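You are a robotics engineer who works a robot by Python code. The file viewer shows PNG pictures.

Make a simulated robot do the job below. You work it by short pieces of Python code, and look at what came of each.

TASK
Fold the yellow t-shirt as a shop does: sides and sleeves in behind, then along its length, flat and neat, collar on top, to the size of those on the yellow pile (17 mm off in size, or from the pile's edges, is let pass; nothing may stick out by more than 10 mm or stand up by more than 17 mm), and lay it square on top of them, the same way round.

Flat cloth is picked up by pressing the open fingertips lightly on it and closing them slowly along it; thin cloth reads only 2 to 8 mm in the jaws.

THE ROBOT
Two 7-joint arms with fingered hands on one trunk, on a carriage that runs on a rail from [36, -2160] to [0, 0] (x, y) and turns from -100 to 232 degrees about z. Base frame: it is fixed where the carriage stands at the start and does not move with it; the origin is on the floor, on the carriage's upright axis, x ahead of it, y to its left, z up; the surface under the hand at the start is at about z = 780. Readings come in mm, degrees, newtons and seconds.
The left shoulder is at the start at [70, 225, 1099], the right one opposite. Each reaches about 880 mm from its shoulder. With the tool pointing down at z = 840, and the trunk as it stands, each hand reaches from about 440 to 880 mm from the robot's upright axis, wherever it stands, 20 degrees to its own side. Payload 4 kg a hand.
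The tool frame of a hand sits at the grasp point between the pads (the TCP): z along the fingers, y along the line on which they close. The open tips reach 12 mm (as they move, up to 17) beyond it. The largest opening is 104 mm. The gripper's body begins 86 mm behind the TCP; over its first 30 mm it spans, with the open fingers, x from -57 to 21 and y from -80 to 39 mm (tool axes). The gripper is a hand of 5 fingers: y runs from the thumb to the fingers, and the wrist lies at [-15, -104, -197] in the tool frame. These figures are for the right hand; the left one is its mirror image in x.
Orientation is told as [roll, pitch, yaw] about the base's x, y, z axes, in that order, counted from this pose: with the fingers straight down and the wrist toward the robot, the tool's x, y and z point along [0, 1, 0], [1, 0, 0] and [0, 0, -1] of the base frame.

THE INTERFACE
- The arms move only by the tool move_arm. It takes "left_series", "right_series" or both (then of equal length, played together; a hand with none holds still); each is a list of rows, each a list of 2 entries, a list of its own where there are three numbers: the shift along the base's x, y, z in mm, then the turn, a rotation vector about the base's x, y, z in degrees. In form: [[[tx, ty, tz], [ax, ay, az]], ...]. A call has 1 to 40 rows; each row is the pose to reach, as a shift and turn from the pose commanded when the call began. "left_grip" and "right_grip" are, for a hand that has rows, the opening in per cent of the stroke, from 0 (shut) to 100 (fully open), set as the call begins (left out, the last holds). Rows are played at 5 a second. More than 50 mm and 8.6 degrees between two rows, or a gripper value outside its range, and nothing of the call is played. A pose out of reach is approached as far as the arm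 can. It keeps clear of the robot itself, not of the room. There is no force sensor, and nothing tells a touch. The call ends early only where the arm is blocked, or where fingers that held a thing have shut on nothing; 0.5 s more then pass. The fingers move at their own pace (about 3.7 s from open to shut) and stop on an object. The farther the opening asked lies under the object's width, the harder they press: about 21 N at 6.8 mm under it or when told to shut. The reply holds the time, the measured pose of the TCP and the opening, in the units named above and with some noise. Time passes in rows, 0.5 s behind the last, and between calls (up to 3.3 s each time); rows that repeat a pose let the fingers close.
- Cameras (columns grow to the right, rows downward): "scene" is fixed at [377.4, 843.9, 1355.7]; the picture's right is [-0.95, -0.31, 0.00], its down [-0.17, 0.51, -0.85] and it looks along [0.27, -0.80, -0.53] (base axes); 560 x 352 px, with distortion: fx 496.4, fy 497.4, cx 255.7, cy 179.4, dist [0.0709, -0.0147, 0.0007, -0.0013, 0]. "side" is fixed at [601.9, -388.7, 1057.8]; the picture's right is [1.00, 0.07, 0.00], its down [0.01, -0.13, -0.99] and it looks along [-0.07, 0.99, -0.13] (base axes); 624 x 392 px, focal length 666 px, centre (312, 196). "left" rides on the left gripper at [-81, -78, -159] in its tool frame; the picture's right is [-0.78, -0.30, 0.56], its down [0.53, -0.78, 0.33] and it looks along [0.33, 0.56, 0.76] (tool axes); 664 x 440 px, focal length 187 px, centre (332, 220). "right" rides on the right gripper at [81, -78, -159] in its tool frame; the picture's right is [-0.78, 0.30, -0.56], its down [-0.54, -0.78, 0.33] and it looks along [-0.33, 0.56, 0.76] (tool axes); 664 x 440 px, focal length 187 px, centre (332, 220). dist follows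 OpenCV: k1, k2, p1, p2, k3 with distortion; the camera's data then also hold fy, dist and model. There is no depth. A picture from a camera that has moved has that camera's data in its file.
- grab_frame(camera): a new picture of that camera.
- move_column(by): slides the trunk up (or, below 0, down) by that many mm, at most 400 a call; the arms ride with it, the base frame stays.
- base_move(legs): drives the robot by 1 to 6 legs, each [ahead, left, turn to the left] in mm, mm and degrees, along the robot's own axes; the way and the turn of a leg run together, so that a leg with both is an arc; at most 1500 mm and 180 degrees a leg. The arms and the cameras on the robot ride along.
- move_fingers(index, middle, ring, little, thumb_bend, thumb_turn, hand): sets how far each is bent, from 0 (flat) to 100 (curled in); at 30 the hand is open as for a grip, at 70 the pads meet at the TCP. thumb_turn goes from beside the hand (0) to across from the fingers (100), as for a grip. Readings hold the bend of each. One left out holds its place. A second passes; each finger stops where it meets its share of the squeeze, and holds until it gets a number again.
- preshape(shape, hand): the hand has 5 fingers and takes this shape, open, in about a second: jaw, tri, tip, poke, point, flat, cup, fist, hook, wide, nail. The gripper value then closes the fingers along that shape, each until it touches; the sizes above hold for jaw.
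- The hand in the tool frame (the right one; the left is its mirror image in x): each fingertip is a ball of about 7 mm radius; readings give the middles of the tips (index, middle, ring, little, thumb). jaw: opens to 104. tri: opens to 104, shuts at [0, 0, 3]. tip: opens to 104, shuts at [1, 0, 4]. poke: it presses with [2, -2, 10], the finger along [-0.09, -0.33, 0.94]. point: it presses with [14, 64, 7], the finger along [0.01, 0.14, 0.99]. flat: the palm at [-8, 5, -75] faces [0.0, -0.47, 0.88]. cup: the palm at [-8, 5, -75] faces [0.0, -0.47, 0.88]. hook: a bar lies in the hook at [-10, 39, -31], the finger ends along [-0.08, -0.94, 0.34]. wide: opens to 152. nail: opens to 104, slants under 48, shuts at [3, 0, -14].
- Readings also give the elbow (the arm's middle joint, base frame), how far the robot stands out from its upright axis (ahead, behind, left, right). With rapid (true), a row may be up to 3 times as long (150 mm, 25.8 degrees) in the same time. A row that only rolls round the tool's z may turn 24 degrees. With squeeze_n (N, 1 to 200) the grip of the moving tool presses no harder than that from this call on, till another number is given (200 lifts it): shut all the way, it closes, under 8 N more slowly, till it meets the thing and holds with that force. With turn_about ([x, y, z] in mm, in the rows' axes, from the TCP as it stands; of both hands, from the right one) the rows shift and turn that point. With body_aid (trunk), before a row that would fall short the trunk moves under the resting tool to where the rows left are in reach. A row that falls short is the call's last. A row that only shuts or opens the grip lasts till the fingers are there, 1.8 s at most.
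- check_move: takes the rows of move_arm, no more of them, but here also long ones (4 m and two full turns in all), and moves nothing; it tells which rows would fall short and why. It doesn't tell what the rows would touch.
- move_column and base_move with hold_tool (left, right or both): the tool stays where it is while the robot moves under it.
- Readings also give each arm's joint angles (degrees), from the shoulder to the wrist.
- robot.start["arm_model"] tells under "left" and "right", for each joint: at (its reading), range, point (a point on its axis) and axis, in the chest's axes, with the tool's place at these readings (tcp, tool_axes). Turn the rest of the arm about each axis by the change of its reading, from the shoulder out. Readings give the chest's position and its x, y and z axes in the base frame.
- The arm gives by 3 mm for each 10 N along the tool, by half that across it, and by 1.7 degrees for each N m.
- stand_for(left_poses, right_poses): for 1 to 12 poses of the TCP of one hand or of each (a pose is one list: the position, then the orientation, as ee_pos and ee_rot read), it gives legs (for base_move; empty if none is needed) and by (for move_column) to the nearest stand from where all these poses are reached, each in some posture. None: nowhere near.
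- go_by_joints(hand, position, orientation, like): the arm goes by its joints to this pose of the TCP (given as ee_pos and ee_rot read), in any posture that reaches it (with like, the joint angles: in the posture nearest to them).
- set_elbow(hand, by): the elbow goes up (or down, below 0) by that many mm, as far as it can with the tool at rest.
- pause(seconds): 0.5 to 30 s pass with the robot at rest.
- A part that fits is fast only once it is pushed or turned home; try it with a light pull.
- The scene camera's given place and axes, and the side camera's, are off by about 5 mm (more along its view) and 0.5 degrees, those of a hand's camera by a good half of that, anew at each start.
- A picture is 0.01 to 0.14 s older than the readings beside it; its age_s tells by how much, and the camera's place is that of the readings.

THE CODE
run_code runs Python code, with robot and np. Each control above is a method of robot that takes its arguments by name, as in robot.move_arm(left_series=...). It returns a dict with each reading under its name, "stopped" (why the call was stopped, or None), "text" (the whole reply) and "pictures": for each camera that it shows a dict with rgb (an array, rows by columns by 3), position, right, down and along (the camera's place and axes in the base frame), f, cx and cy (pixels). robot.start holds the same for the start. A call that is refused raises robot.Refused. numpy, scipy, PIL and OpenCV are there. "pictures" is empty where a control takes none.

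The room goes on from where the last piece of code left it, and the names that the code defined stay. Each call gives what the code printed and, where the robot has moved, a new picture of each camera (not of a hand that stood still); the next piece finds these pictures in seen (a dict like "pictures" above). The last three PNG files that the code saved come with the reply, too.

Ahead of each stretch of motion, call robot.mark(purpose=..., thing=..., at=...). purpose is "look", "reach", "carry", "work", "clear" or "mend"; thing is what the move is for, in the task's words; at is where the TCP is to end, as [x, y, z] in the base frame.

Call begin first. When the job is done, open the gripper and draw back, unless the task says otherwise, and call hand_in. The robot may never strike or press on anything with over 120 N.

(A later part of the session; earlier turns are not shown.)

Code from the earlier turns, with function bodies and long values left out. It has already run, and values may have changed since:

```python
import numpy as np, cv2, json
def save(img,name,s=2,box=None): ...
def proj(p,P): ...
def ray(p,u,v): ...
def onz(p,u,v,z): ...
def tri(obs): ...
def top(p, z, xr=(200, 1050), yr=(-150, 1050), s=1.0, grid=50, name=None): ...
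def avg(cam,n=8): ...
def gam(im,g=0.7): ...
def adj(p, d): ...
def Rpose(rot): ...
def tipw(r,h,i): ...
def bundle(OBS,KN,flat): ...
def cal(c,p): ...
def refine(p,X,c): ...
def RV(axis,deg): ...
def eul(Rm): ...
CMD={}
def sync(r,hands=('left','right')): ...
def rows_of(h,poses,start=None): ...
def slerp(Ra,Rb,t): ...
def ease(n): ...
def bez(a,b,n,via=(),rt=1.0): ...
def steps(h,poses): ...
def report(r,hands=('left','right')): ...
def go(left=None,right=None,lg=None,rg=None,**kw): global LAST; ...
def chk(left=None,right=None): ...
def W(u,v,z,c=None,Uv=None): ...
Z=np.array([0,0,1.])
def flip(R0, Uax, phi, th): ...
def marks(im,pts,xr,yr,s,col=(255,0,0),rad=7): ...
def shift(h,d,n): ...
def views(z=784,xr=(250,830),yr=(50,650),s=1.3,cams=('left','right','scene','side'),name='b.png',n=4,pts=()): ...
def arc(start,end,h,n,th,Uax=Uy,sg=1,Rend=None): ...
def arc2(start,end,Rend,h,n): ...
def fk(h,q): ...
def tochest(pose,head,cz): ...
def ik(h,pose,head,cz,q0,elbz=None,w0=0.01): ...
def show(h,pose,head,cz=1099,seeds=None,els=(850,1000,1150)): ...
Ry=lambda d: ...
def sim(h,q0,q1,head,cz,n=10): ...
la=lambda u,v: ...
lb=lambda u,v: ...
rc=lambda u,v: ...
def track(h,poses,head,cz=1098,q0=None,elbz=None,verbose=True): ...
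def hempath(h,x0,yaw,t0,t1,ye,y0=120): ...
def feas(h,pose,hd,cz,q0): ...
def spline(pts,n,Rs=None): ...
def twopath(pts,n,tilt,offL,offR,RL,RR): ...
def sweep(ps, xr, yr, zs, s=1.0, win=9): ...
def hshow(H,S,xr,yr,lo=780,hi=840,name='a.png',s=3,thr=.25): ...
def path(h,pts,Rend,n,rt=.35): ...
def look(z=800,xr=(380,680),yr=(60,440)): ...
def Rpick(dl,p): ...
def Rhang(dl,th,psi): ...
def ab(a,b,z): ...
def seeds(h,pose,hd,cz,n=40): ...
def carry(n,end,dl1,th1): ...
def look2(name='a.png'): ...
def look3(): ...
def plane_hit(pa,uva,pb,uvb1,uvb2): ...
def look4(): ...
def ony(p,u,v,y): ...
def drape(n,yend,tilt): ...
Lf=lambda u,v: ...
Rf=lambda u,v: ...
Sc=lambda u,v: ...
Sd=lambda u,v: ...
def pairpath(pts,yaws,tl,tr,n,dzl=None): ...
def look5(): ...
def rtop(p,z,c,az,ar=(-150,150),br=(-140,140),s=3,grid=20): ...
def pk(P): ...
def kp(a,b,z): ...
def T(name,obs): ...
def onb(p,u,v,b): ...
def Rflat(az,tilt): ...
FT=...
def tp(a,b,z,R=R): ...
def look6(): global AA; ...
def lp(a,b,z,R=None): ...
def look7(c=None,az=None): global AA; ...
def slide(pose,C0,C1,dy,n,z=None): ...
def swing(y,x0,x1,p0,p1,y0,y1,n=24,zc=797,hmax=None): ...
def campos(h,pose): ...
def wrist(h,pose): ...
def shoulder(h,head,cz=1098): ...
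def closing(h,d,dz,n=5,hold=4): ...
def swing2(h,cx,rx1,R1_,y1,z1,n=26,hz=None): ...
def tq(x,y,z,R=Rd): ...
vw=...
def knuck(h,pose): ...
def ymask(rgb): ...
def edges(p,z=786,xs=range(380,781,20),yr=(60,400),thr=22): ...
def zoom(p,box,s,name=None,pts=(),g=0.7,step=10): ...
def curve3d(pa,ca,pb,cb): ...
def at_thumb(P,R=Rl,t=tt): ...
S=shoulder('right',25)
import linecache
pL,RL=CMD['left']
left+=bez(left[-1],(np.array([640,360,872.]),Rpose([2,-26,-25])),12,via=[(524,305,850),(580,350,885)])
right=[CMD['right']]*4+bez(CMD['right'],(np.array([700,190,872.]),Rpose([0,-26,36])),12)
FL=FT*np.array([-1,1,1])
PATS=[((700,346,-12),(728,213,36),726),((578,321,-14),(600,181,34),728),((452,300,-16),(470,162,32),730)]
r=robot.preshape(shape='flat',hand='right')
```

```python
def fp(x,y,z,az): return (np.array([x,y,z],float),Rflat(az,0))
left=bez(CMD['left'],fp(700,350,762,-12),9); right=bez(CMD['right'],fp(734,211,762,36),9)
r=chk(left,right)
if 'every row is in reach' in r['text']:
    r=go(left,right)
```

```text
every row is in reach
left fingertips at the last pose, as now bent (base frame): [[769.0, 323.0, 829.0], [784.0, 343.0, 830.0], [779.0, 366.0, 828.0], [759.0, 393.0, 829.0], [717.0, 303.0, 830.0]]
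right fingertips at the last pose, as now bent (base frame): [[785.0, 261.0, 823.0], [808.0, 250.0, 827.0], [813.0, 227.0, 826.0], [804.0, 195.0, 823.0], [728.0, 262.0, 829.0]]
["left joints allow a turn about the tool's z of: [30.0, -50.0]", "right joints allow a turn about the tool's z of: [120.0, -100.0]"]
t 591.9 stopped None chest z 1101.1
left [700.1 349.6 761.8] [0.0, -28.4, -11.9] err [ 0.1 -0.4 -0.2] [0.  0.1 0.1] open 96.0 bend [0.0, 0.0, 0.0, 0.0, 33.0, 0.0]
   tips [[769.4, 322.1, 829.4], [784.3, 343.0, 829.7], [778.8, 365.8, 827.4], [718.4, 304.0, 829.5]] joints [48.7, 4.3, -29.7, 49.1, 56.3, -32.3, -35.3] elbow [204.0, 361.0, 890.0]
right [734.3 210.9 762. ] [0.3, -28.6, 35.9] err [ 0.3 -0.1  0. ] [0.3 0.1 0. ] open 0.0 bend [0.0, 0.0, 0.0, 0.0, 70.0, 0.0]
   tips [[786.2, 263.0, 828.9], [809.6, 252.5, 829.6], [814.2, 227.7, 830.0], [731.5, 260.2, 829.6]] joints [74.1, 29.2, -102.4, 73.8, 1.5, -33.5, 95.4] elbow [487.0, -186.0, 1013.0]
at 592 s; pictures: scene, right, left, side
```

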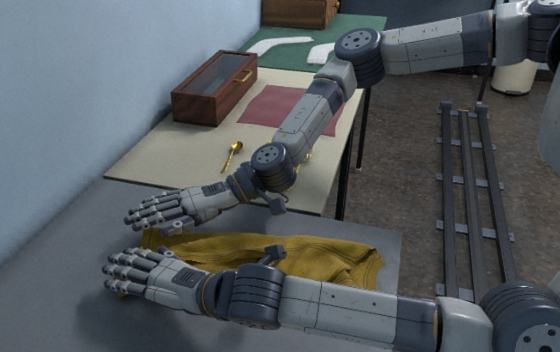

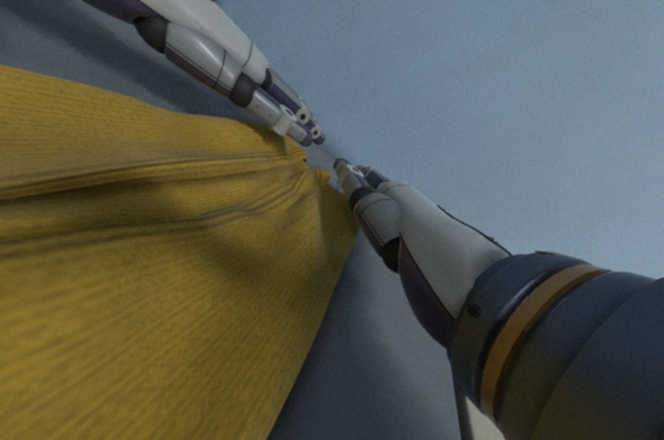

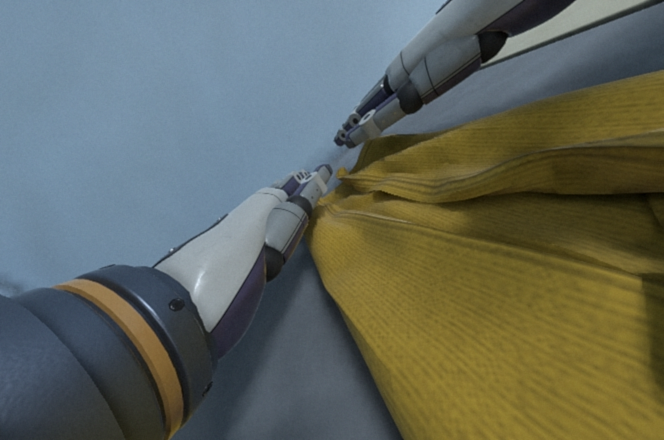

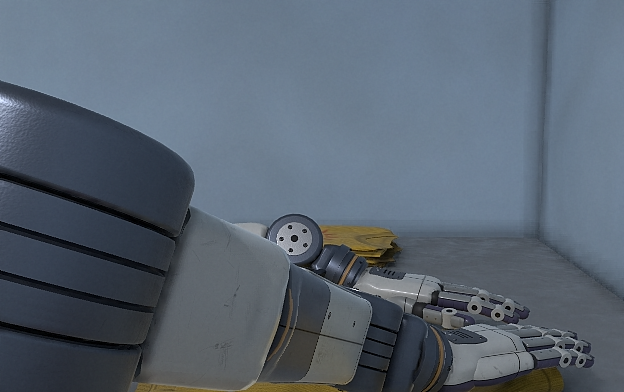

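```python
zs=(752,743,736,731,728,726,726)
left=[fp(700,350-4*min(1,i/4),z,-12) for i,z in enumerate(zs)]; right=[fp(734,211+3*min(1,i/4),z,36) for i,z in enumerate(zs)]
r=go(left,right)
L0=fp(580,324,775,-14); R0_=fp(604,180,775,34)
left=bez(CMD['left'],L0,9,via=[(700,346,790),(600,330,800)]); right=bez(CMD['right'],R0_,9,via=[(734,214,790),(620,185,800)])
r=chk(left,right)
if 'every row is in reach' in r['text']:
    r=go(left,right)
    AA={k:avg(k,4) for k in ('left','right','side','scene')}
    vw(786,(450,820),(120,420),2,('left','right','scene'),'b.png')
```

```text
["left joints allow a turn about the tool's z of: [20.0, 0.0]", "right joints allow a turn about the tool's z of: [110.0, -90.0]"]
t 593.6 stopped None chest z 1101.1
left [700.3 345.7 727.6] [-0.1, -28.5, -11.8] err [ 0.3 -0.3  1.6] [-0.1  0.   0.2] open 96.0 bend [0.0, 0.0, 0.0, 0.0, 70.0, 0.0]
   tips [[768.4, 318.8, 795.5], [784.4, 339.3, 795.7], [778.9, 362.1, 793.3], [719.4, 300.2, 796.4]] joints [48.2, 2.4, -29.1, 42.7, 62.4, -28.4, -44.4] elbow [207.0, 349.0, 888.0]
right [734.4 213.8 726.3] [0.3, -28.6, 35.9] err [ 0.4 -0.2  0.3] [0.3 0.1 0. ] open 0.0 bend [0.0, 0.0, 0.0, 0.0, 70.0, 0.0]
   tips [[786.3, 265.9, 793.2], [809.7, 255.4, 793.9], [814.3, 230.6, 794.3], [732.0, 262.7, 795.3]] joints [68.9, 26.8, -99.7, 68.4, -4.3, -31.3, 97.7] elbow [479.0, -175.0, 985.0]
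every row is in reach
left fingertips at the last pose, as now bent (base frame): [[647.0, 294.0, 843.0], [664.0, 314.0, 843.0], [660.0, 337.0, 841.0], [641.0, 365.0, 842.0], [597.0, 278.0, 844.0]]
right fingertips at the last pose, as now bent (base frame): [[658.0, 230.0, 842.0], [680.0, 219.0, 843.0], [684.0, 194.0, 843.0], [675.0, 161.0, 842.0], [604.0, 229.0, 843.0]]
["left joints allow a turn about the tool's z of: [170.0, -40.0]", "right joints allow a turn about the tool's z of: [120.0, -340.0]"]
t 596.0 stopped None chest z 1101.1
left [579.7 324.2 774.9] [0.0, -28.6, -13.9] err [-0.3  0.2 -0.1] [-0.  -0.1  0.1] open 96.0 bend [0.0, 0.0, 0.0, 0.0, 32.0, 0.0]
   tips [[646.6, 294.8, 842.9], [663.4, 314.7, 843.1], [658.7, 337.7, 840.8], [597.0, 278.0, 843.6]] joints [30.3, 18.2, -30.5, 88.2, 43.6, -41.2, -13.9] elbow [90.0, 397.0, 828.0]
right [603.8 180.2 775. ] [0.2, -28.8, 34.2] err [-0.2  0.2  0. ] [ 0.3 -0.2  0.3] open 0.0 bend [0.0, 0.0, 0.0, 0.0, 70.0, 0.0]
   tips [[657.1, 230.7, 842.1], [680.1, 219.4, 842.9], [683.9, 194.5, 843.3], [602.6, 229.1, 844.1]] joints [71.1, 38.0, -102.5, 105.2, -4.3, -58.5, 97.9] elbow [479.0, -239.0, 1006.0]
at 596 s; pictures: scene, right, left, side, b.png
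```

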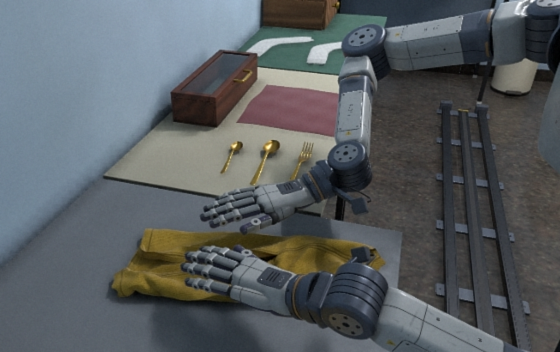

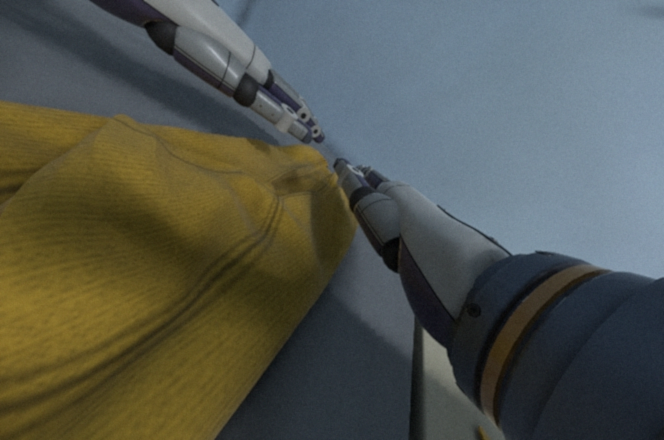

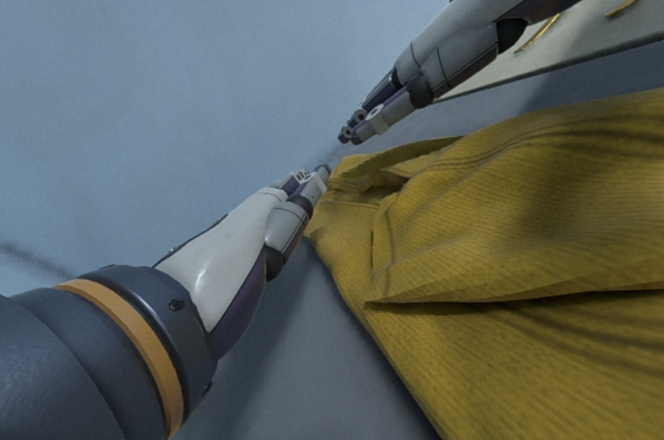

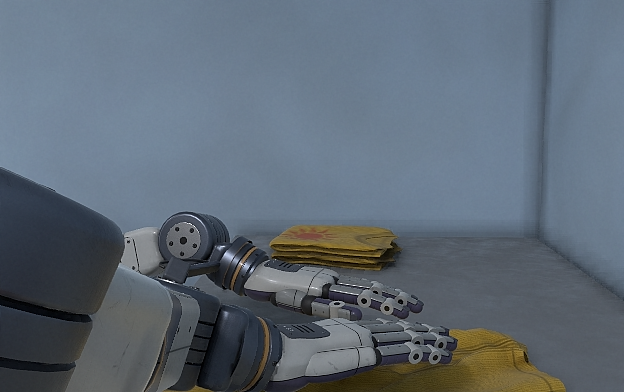

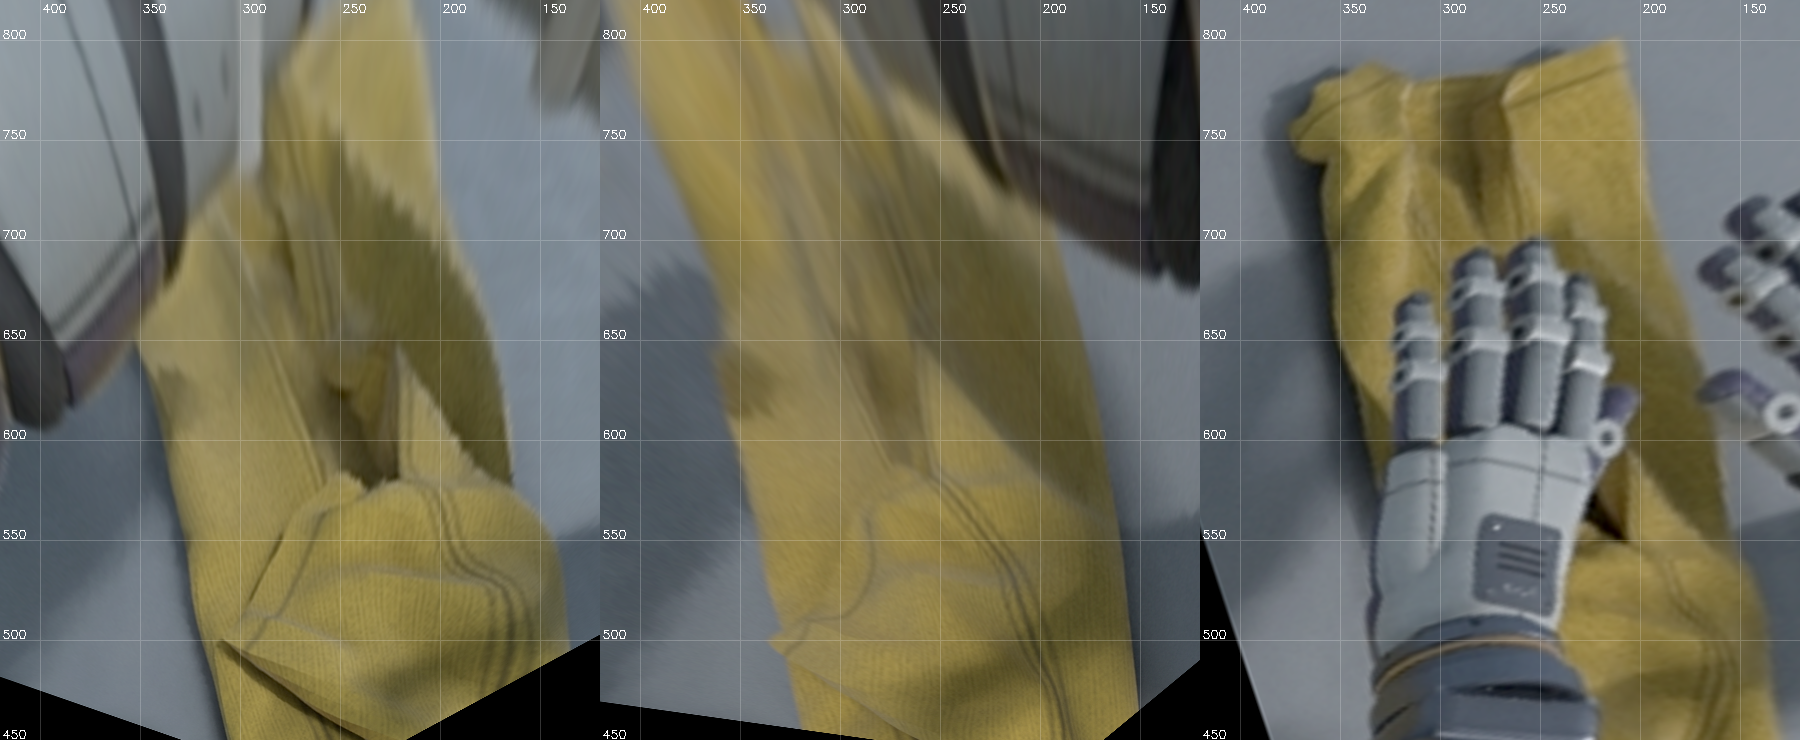

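```python
zs=(764,752,742,735,730,728,728)
left=[fp(580,324-3*min(1,i/4),z,-14) for i,z in enumerate(zs)]; right=[fp(604,180+2*min(1,i/4),z-3,34) for i,z in enumerate(zs)]
r=chk(left,right)
r=go(left,right)
L0=fp(455,300,775,-16); R0_=fp(472,163,775,32)
left=bez(CMD['left'],L0,9,via=[(580,321,792),(470,303,800)]); right=bez(CMD['right'],R0_,9,via=[(604,182,792),(490,165,800)])
r=chk(left,right)
if 'every row is in reach' in r['text']:
    r=go(left,right)
```

```text
every row is in reach
left fingertips at the last pose, as now bent (base frame): [[647.0, 291.0, 796.0], [664.0, 311.0, 796.0], [660.0, 334.0, 794.0], [641.0, 362.0, 795.0], [597.0, 275.0, 797.0]]
right fingertips at the last pose, as now bent (base frame): [[658.0, 232.0, 792.0], [680.0, 221.0, 793.0], [684.0, 196.0, 793.0], [675.0, 163.0, 792.0], [604.0, 231.0, 793.0]]
["left joints allow a turn about the tool's z of: [160.0, -40.0]", "right joints allow a turn about the tool's z of: [160.0, -330.0]"]
t 597.8 stopped None chest z 1100.5
left [580.3 320.7 728.7] [0.0, -28.5, -13.8] err [ 0.3 -0.3  0.7] [ 0.  -0.   0.2] open 96.0 bend [0.0, 0.0, 0.0, 0.0, 32.0, 0.0]
   tips [[647.4, 291.3, 796.6], [664.1, 311.3, 796.8], [659.4, 334.3, 794.5], [596.8, 274.7, 797.3]] joints [28.4, 17.5, -32.4, 82.7, 45.9, -34.8, -18.4] elbow [85.0, 389.1, 820.0]
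right [603.5 181.5 725.5] [0.3, -28.7, 33.7] err [-0.5 -0.5  0.5] [ 0.3 -0.  -0.2] open 0.0 bend [0.0, 0.0, 0.0, 0.0, 70.0, 0.0]
   tips [[658.4, 231.2, 792.2], [680.3, 220.1, 793.2], [683.9, 195.2, 793.6], [602.9, 230.4, 794.6]] joints [66.0, 35.3, -103.5, 99.1, -10.4, -56.8, 102.2] elbow [472.0, -228.0, 979.0]
every row is in reach
left fingertips at the last pose, as now bent (base frame): [[521.0, 268.0, 843.0], [538.0, 287.0, 843.0], [535.0, 311.0, 841.0], [517.0, 339.0, 842.0], [469.0, 253.0, 843.0]]
right fingertips at the last pose, as now bent (base frame): [[528.0, 211.0, 842.0], [549.0, 199.0, 843.0], [553.0, 174.0, 843.0], [543.0, 142.0, 842.0], [474.0, 212.0, 843.0]]
["left joints allow a turn about the tool's z of: [270.0, -50.0]", "right joints allow a turn about the tool's z of: [80.0, -100.0]"]
t 599.9 stopped None chest z 1100.5
left [455.1 299.9 775.4] [0.1, -28.6, -16.0] err [ 0.1 -0.1  0.4] [ 0.1 -0.1  0. ] open 96.0 bend [0.0, 0.0, 0.0, 0.0, 70.0, 0.0]
   tips [[520.9, 268.0, 843.4], [538.4, 287.3, 843.6], [534.5, 310.5, 841.3], [469.6, 253.7, 842.8]] joints [12.0, 28.7, -25.8, 113.9, 40.4, -44.2, -7.8] elbow [-24.0, 409.0, 809.0]
right [472.4 162.3 774.6] [0.1, -28.7, 31.9] err [ 0.4 -0.7 -0.4] [ 0.2 -0.1 -0.1] open 0.0 bend [0.0, 0.0, 0.0, 0.0, 70.0, 0.0]
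   tips [[528.8, 210.3, 841.3], [550.3, 198.5, 842.3], [553.0, 173.5, 842.8], [473.3, 211.4, 843.5]] joints [64.5, 34.5, -105.4, 124.2, -11.1, -84.7, 99.9] elbow [469.0, -225.0, 970.0]
at 600 s; pictures: scene, right, left, side
```

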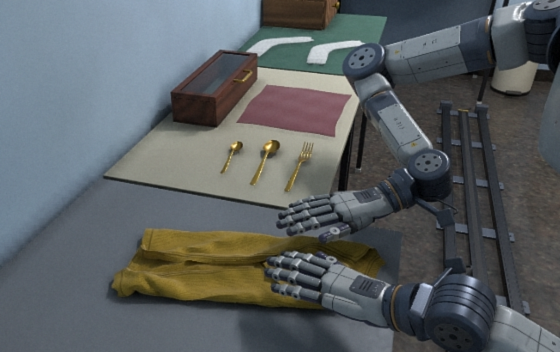

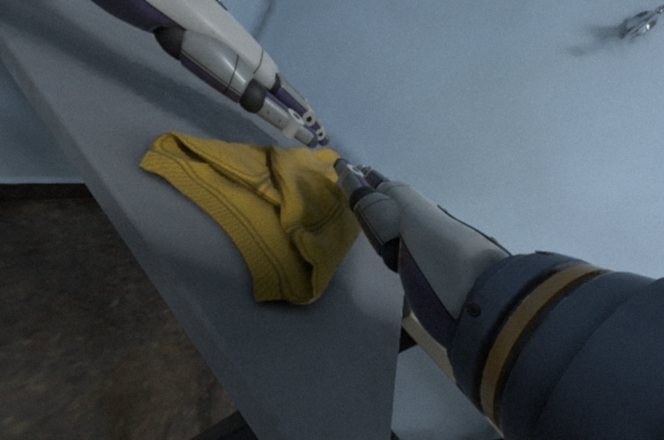

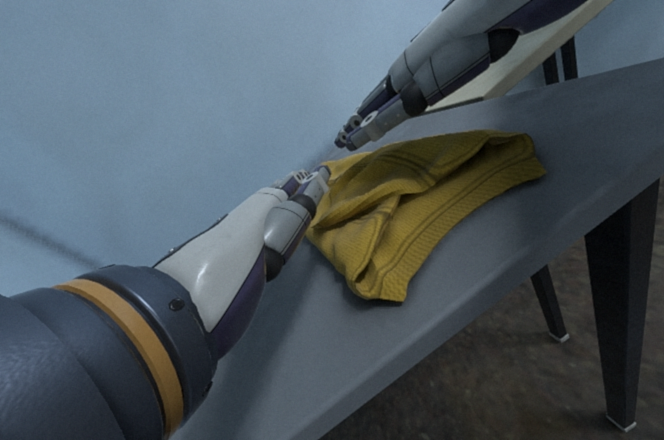

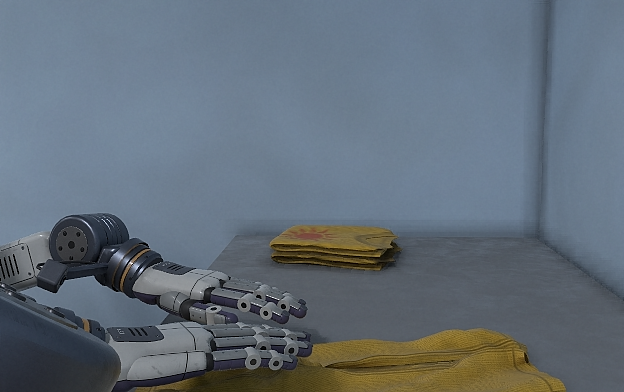

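```python
zs=(764,752,742,735,730,728,728)
left=[fp(455,300-1*min(1,i/4),z,-16) for i,z in enumerate(zs)]; right=[fp(472,163,z-3,32) for i,z in enumerate(zs)]
r=chk(left,right)
if 'every row is in reach' in r['text']:
    r=go(left,right)
    L0=(np.array([600,400,880.]),Rpose([6,-16,-45])); R0_=(np.array([640,150,880.]),Rpose([-4,-14,52]))
    left=bez(CMD['left'],L0,12,via=[(455,300,830),(520,370,880)]); right=bez(CMD['right'],R0_,12,via=[(472,163,830),(560,150,880)])
    r=chk(left,right)
    if 'every row is in reach' in r['text']:
        robot.mark(purpose='reach',thing='hem corners of the yellow t-shirt',at=[760,230,795])
        r=go(left,right)
        AA={k:avg(k,8) for k in ('left','right','side','scene')}
        vw(786,(320,820),(100,420),1.8,('left','right','scene'),'b.png')
        zoom(AA['side'],(110,300,600,392),3,'c.png')
```

```text
every row is in reach
left fingertips at the last pose, as now bent (base frame): [[521.0, 267.0, 796.0], [538.0, 286.0, 796.0], [535.0, 310.0, 794.0], [517.0, 338.0, 795.0], [470.0, 253.0, 796.0]]
right fingertips at the last pose, as now bent (base frame): [[528.0, 211.0, 792.0], [549.0, 199.0, 793.0], [553.0, 174.0, 793.0], [543.0, 142.0, 792.0], [474.0, 212.0, 793.0]]
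["left joints allow a turn about the tool's z of: [270.0, -40.0]", "right joints allow a turn about the tool's z of: [90.0, -110.0]"]
t 601.6 stopped None chest z 1100.6
left [455.2 298.9 728.7] [0.1, -28.6, -16.0] err [ 0.2 -0.1  0.7] [ 0.1 -0.1  0. ] open 96.0 bend [0.0, 0.0, 0.0, 0.0, 70.0, 0.0]
   tips [[521.0, 267.0, 796.7], [538.5, 286.3, 796.9], [534.8, 310.5, 796.9], [469.7, 252.7, 796.1]] joints [9.7, 28.5, -28.2, 108.1, 41.4, -36.7, -12.0] elbow [-34.0, 402.0, 805.0]
right [471.7 163.2 726.3] [0.2, -28.8, 31.9] err [-0.3  0.2  1.3] [ 0.3 -0.2 -0. ] open 0.0 bend [0.0, 0.0, 0.0, 0.0, 70.0, 0.0]
   tips [[527.7, 210.6, 795.0], [549.0, 198.6, 795.1], [552.3, 174.3, 794.6], [472.5, 212.1, 795.4]] joints [60.1, 33.0, -108.1, 117.8, -16.9, -81.5, 103.7] elbow [459.0, -221.0, 948.0]
every row is in reach
left fingertips at the last pose, as now bent (base frame): [[650.0, 329.0, 929.0], [674.0, 338.0, 929.0], [682.0, 360.0, 933.0], [679.0, 393.0, 941.0], [598.0, 337.0, 937.0]]
right fingertips at the last pose, as now bent (base frame): [[684.0, 227.0, 927.0], [708.0, 222.0, 926.0], [719.0, 200.0, 929.0], [720.0, 167.0, 937.0], [633.0, 212.0, 936.0]]
["left joints allow a turn about the tool's z of: [40.0, -180.0]", "right joints allow a turn about the tool's z of: [150.0, -20.0]"]
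t 604.6 stopped None chest z 1103.9
left [600.3 399.6 880. ] [5.9, -16.0, -45.0] err [ 0.3 -0.4  0. ] [-0.1  0.1 -0. ] open 96.0 bend [0.0, 0.0, 0.0, 0.0, 32.0, 0.0]
   tips [[650.2, 328.5, 929.3], [674.5, 337.8, 929.3], [682.3, 360.6, 933.6], [598.4, 337.0, 935.9]] joints [60.1, 21.0, -35.2, 61.1, 80.6, -69.7, -53.9] elbow [182.0, 455.1, 958.0]
right [640.  149.7 879.6] [-3.8, -13.9, 52.1] err [ 0.  -0.3 -0.4] [0.  0.2 0.1] open 96.0 bend [1.0, 0.0, 0.0, 0.0, 70.0, 0.0]
   tips [[682.9, 226.7, 926.2], [708.8, 222.0, 925.7], [719.3, 200.5, 928.7], [632.1, 211.7, 936.6]] joints [94.2, 45.3, -105.4, 102.3, 48.0, -39.4, 52.8] elbow [484.0, -275.0, 1117.0]
at 605 s; pictures: scene, right, left, side, b.png, c.png
```

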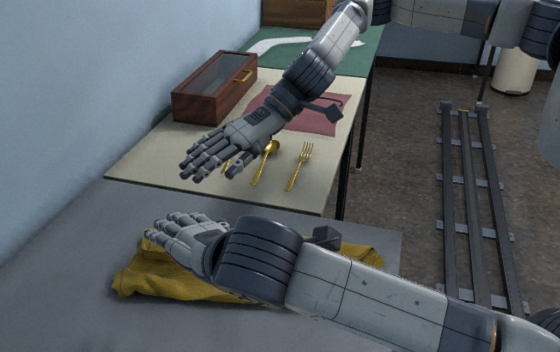

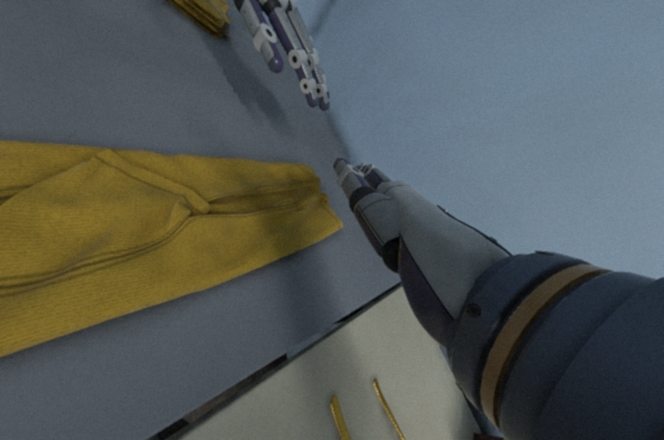

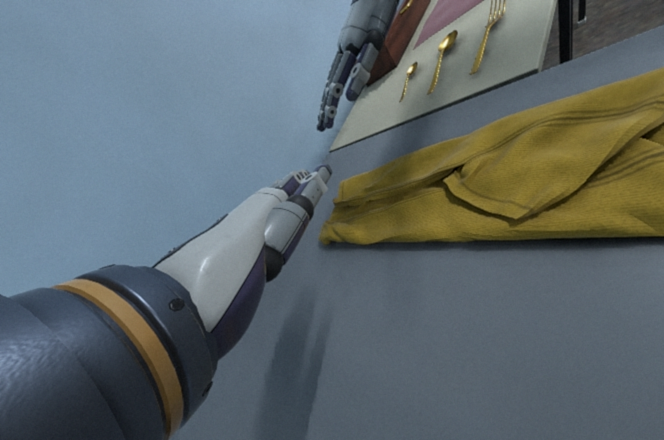

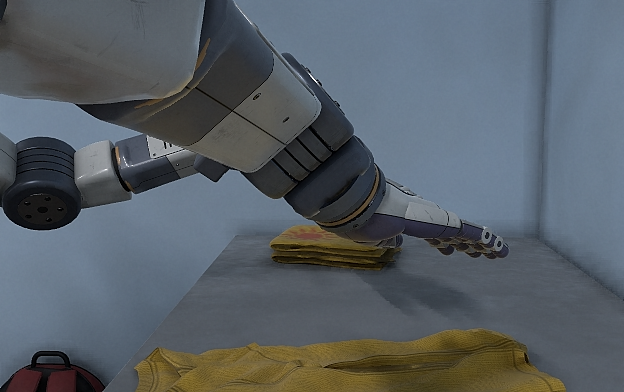

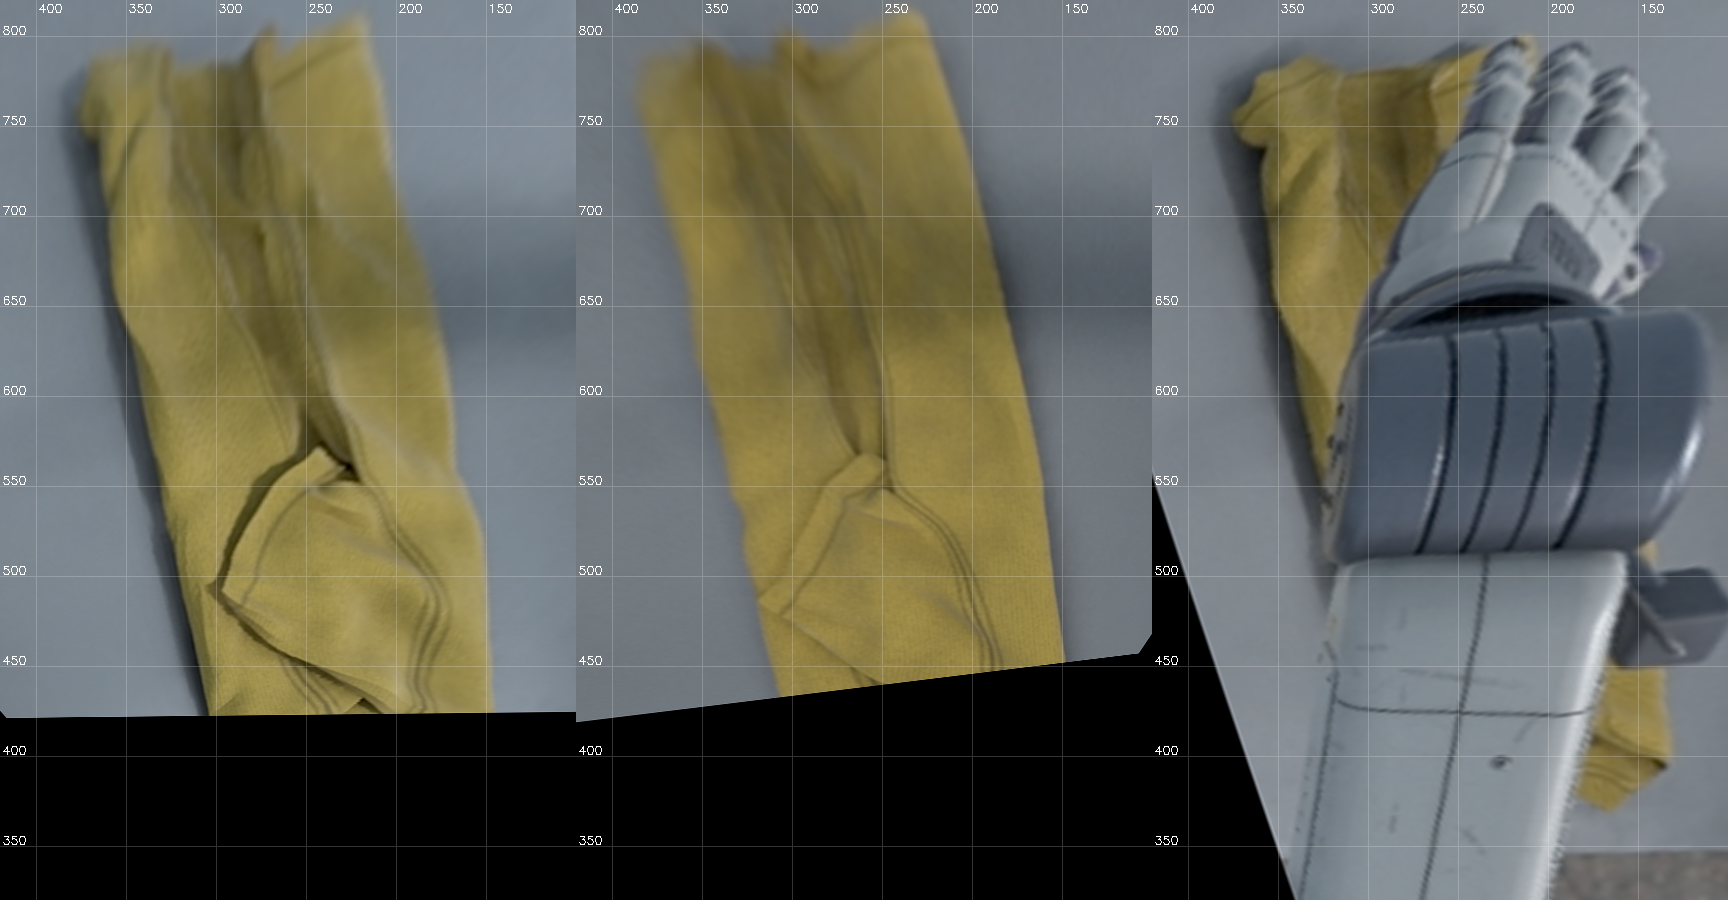

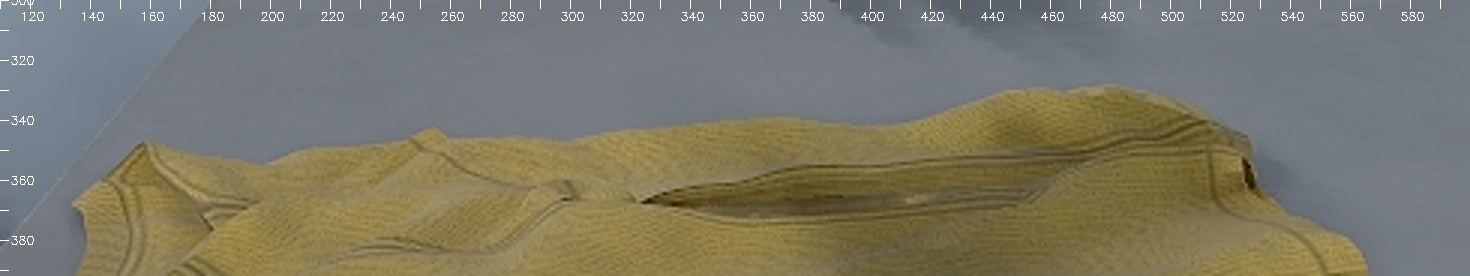

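```python
ua=np.array([np.cos(np.radians(11)),np.sin(np.radians(11)),0])
import itertools
def best(d):
    out=[]
    PLc=np.array([770,347,794.])-d*ua; PRc=np.array([785,240,794.])-d*ua
    for hd in (14,16,18,20,22):
        for rl,yl,rr,yr in itertools.product((-8,-12,-16),(-12,-4,4),(6,10,14),(26,34,42)):
            # pitch/roll in the hand's own frame
            RLx=RV(Z,yl)@Rpose([rl,7,0]); RRx=RV(Z,yr)@Rpose([rr,7,0])
            dl=np.linalg.norm(wrist('left',(PLc,RLx))-shoulder('left',hd)); dr=np.linalg.norm(wrist('right',(PRc,RRx))-shoulder('right',hd))
            dc=np.linalg.norm(campos('left',(PLc,RLx))-campos('right',(PRc,RRx)))
            sep=(campos('left',(PLc,RLx))-campos('right',(PRc,RRx)))[1]
            if dc>62 and sep>0: out.append((round(max(dl,dr)),round(dl),round(dr),round(dc),hd,rl,yl,rr,yr))
    out.sort(); return out[:4]
for d in (0,30,45,55,65): print(d,best(d))
```

```text
0 [(718, 710, 718, 67, 16, -16, 4, 14, 34), (718, 714, 718, 66, 14, -16, -4, 14, 26), (718, 717, 718, 63, 16, -12, -4, 14, 34), (718, 718, 710, 67, 18, -16, 4, 14, 34)]
30 [(688, 688, 682, 67, 18, -16, 4, 14, 34), (688, 688, 687, 63, 18, -16, 4, 6, 42), (689, 688, 689, 69, 18, -16, 4, 10, 42), (690, 680, 690, 67, 16, -16, 4, 14, 34)]
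45 [(673, 673, 668, 67, 18, -16, 4, 14, 34), (673, 673, 673, 63, 18, -16, 4, 6, 42), (675, 673, 675, 69, 18, -16, 4, 10, 42), (676, 665, 676, 67, 16, -16, 4, 14, 34)]
55 [(663, 663, 659, 67, 18, -16, 4, 14, 34), (663, 663, 663, 63, 18, -16, 4, 6, 42), (666, 663, 666, 69, 18, -16, 4, 10, 42), (667, 655, 667, 67, 16, -16, 4, 14, 34)]
65 [(653, 653, 649, 67, 18, -16, 4, 14, 34), (654, 653, 654, 63, 18, -16, 4, 6, 42), (657, 650, 657, 66, 14, -16, -4, 14, 26), (657, 653, 657, 69, 18, -16, 4, 10, 42)]
at 605 s; pictures: none, as the robot has not moved
```

```python
A=fp(487,229,760,-10)
left=bez(CMD['left'],A,12,via=[(520,270,850)],rt=0.8)+[fp(487,229,z,-10) for z in (748,739,733,729,727)]
P1=np.array([487,229,727.]); left2=[(P1-ua*48*s,Rflat(-10,0)) for s in 0.5-0.5*np.cos(np.pi*np.arange(1,9)/8)]
r=chk(left+left2,None)
print(min(np.linalg.norm(campos('right',CMD['right'])-(p+R@FL[1])) for p,R in left))
if 'every row is in reach' in r['text']:
    robot.mark(purpose='work',thing='yellow t-shirt (draw it nearer for the length fold)',at=left2[-1][0].round().tolist())
    r=go(left,None)
    if r['left_ee_pos'][2]-727<0.8:
        left2=[(p-Z*1.5,R) for p,R in left2]
    r=go(left2,None)
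    AA={k:avg(k,6) for k in ('left','right','side','scene')}
    vw(786,(280,820),(100,420),1.8,('right','scene'),'b.png')
```

```text
every row is in reach
left fingertips at the last pose, as now bent (base frame): [[509.0, 195.0, 795.0], [524.0, 216.0, 795.0], [518.0, 239.0, 794.0], [497.0, 265.0, 794.0], [459.0, 174.0, 795.0]]
214.35539056777512
["left joints allow a turn about the tool's z of: [280.0, -30.0]"]
t 608.3 stopped None chest z 1104.0
left [487.2 228.5 729.1] [0.0, -28.7, -9.8] err [ 0.2 -0.5  2.1] [-0.  -0.2  0.2] open 96.0 bend [0.0, 0.0, 0.0, 0.0, 32.0, 0.0]
   tips [[556.0, 203.9, 797.2], [571.6, 225.3, 799.1], [565.0, 248.7, 797.3], [506.9, 183.9, 797.6]] joints [11.1, 17.5, -35.7, 107.3, 14.0, -39.9, 7.8] elbow [2.0, 350.0, 786.0]
["left joints allow a turn about the tool's z of: [290.0, -30.0]"]
t 610.5 stopped None chest z 1104.0
left [440.7 220.  729.4] [-0.1, -28.8, -9.7] err [0.8 0.2 2.4] [-0.1 -0.3  0.3] open 0.0 bend [0.0, 0.0, 0.0, 0.0, 70.0, 0.0]
   tips [[509.9, 195.7, 794.9], [525.1, 216.8, 797.5], [518.4, 240.3, 797.7], [460.3, 174.5, 798.1]] joints [3.6, 20.2, -34.5, 115.5, 11.0, -40.5, 9.0] elbow [-43.0, 346.0, 783.0]
at 611 s; pictures: scene, left, side, b.png
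```

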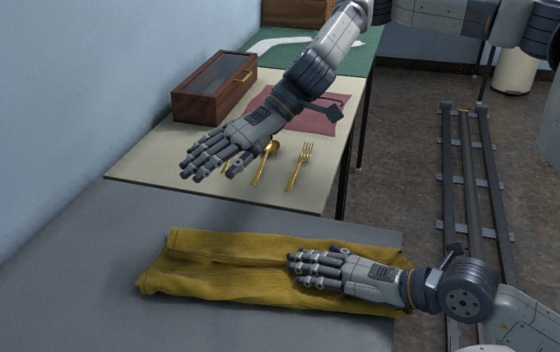

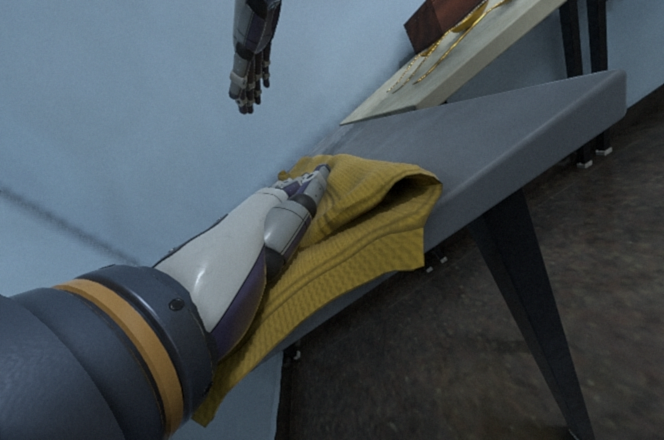

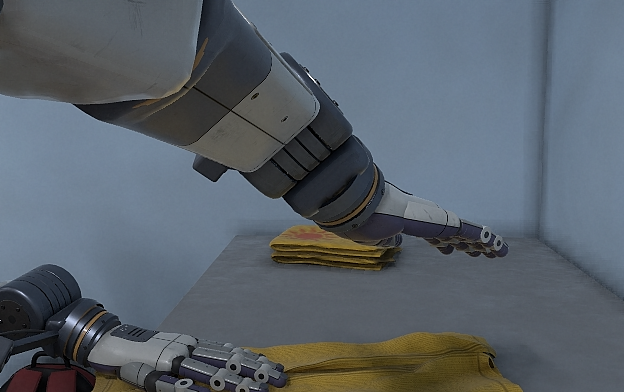

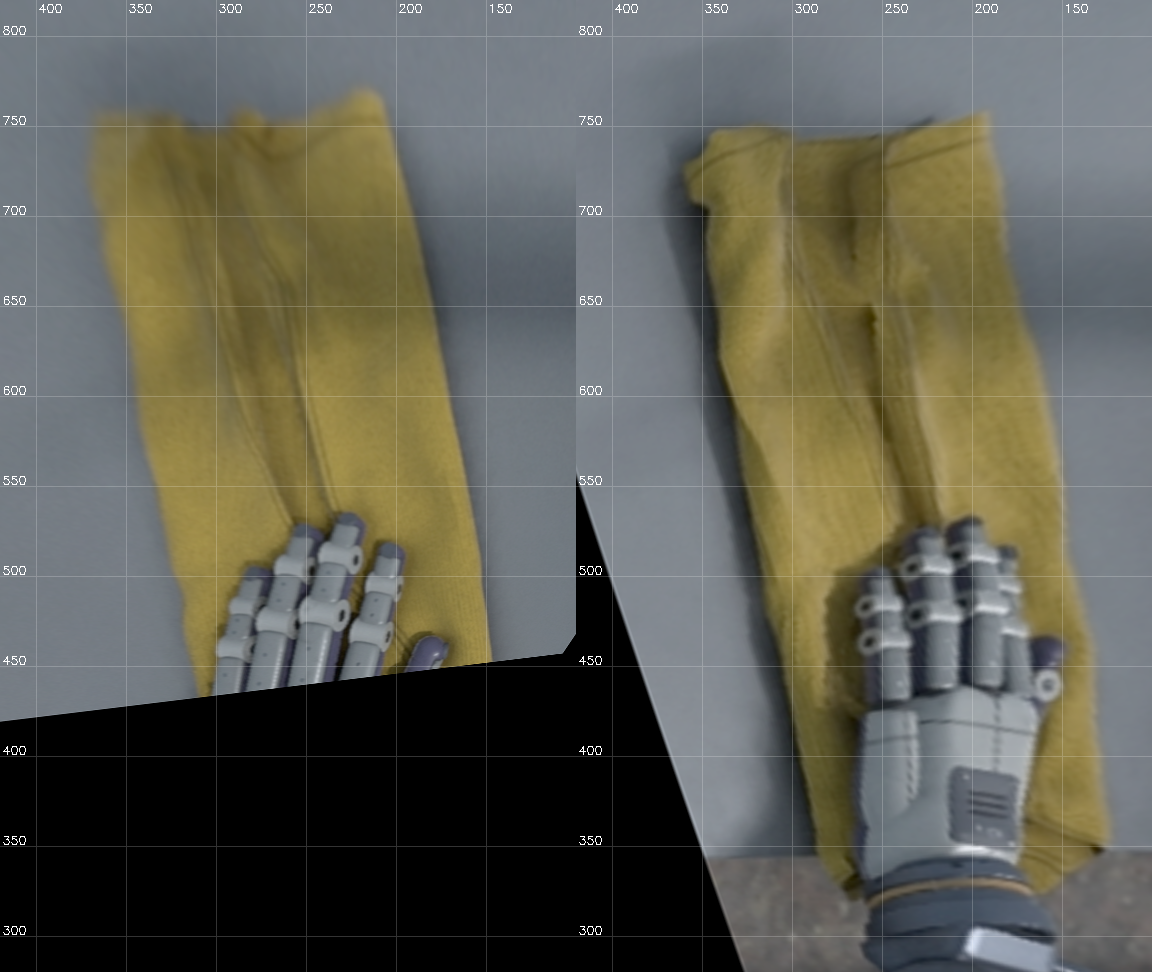

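```python
p,R=CMD['left']
left=[(p-ua*12*s,R) for s in (0.25,0.65,1,1)]
left+=bez(left[-1],(np.array([600,370,870.]),RV(Z,0)@Rpose([-10,-10,0])),12,via=[left[-1][0]+np.array([0,0,100]),(520,320,870)])
r=chk(left,None)
if 'every row is in reach' in r['text']:
    r=go(left,None)
    robot.mark(purpose='reach',thing='hem corners of the yellow t-shirt',at=[722,334,795])
    r=robot.preshape(shape='jaw',hand='left'); r=robot.preshape(shape='jaw',hand='right')
    r=robot.base_move(legs=[[0,0,-7]]); LAST=r; sync(r); report(r); print(r['robot x, y, heading'])
    AA={k:avg(k,8) for k in ('left','right','side','scene')}
    vw(786,(280,820),(100,420),1.8,('left','right','scene'),'b.png')
```

```text
every row is in reach
left fingertips at the last pose, as now bent (base frame): [[689.0, 361.0, 910.0], [701.0, 384.0, 905.0], [692.0, 406.0, 904.0], [669.0, 430.0, 908.0], [646.0, 337.0, 932.0]]
["left joints allow a turn about the tool's z of: [80.0, -130.0]"]
t 614.4 stopped None chest z 1101.0
left [600.6 370.  870.3] [-10.1, -9.9, 0.1] err [0.6 0.  0.3] [-0.1  0.1  0.1] open 96.0 bend [1.0, 0.0, 0.0, 0.0, 70.0, 0.0]
   tips [[691.4, 363.7, 913.2], [702.3, 384.4, 905.4], [692.9, 407.1, 905.2], [647.3, 337.4, 932.9]] joints [49.2, 13.3, -25.1, 79.5, 40.3, -72.5, 3.6] elbow [178.0, 408.0, 897.0]
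t 617.5 stopped None chest z 1101.0
left [641.2 294.5 869.8] [-10.1, -10.0, -6.9] err [0. 0. 0.] [0. 0. 0.] open 96.0 bend [30.0, 30.0, 30.0, 31.0, 35.0, 97.0]
   tips [[698.3, 281.2, 877.5], [701.4, 297.2, 874.8], [704.3, 314.2, 875.5], [583.6, 301.5, 857.8]] joints [49.1, 13.3, -25.2, 79.7, 40.1, -72.5, 3.6] elbow [227.0, 383.0, 897.0]
right [653.4  71.  879.8] [-3.9, -14.0, 45.0] err [0. 0. 0.] [0. 0. 0.] open 103.4 bend [30.0, 30.0, 30.0, 30.0, 30.0, 97.0]
   tips [[689.8, 115.6, 890.4], [702.6, 103.7, 891.7], [712.8, 91.9, 895.7], [613.1, 31.1, 864.0]] joints [94.5, 45.4, -105.3, 102.4, 48.2, -39.6, 52.7] elbow [446.0, -332.0, 1115.0]
[1.2, 5.2, 17.9]
at 622 s; pictures: scene, right, left, side, b.png
```

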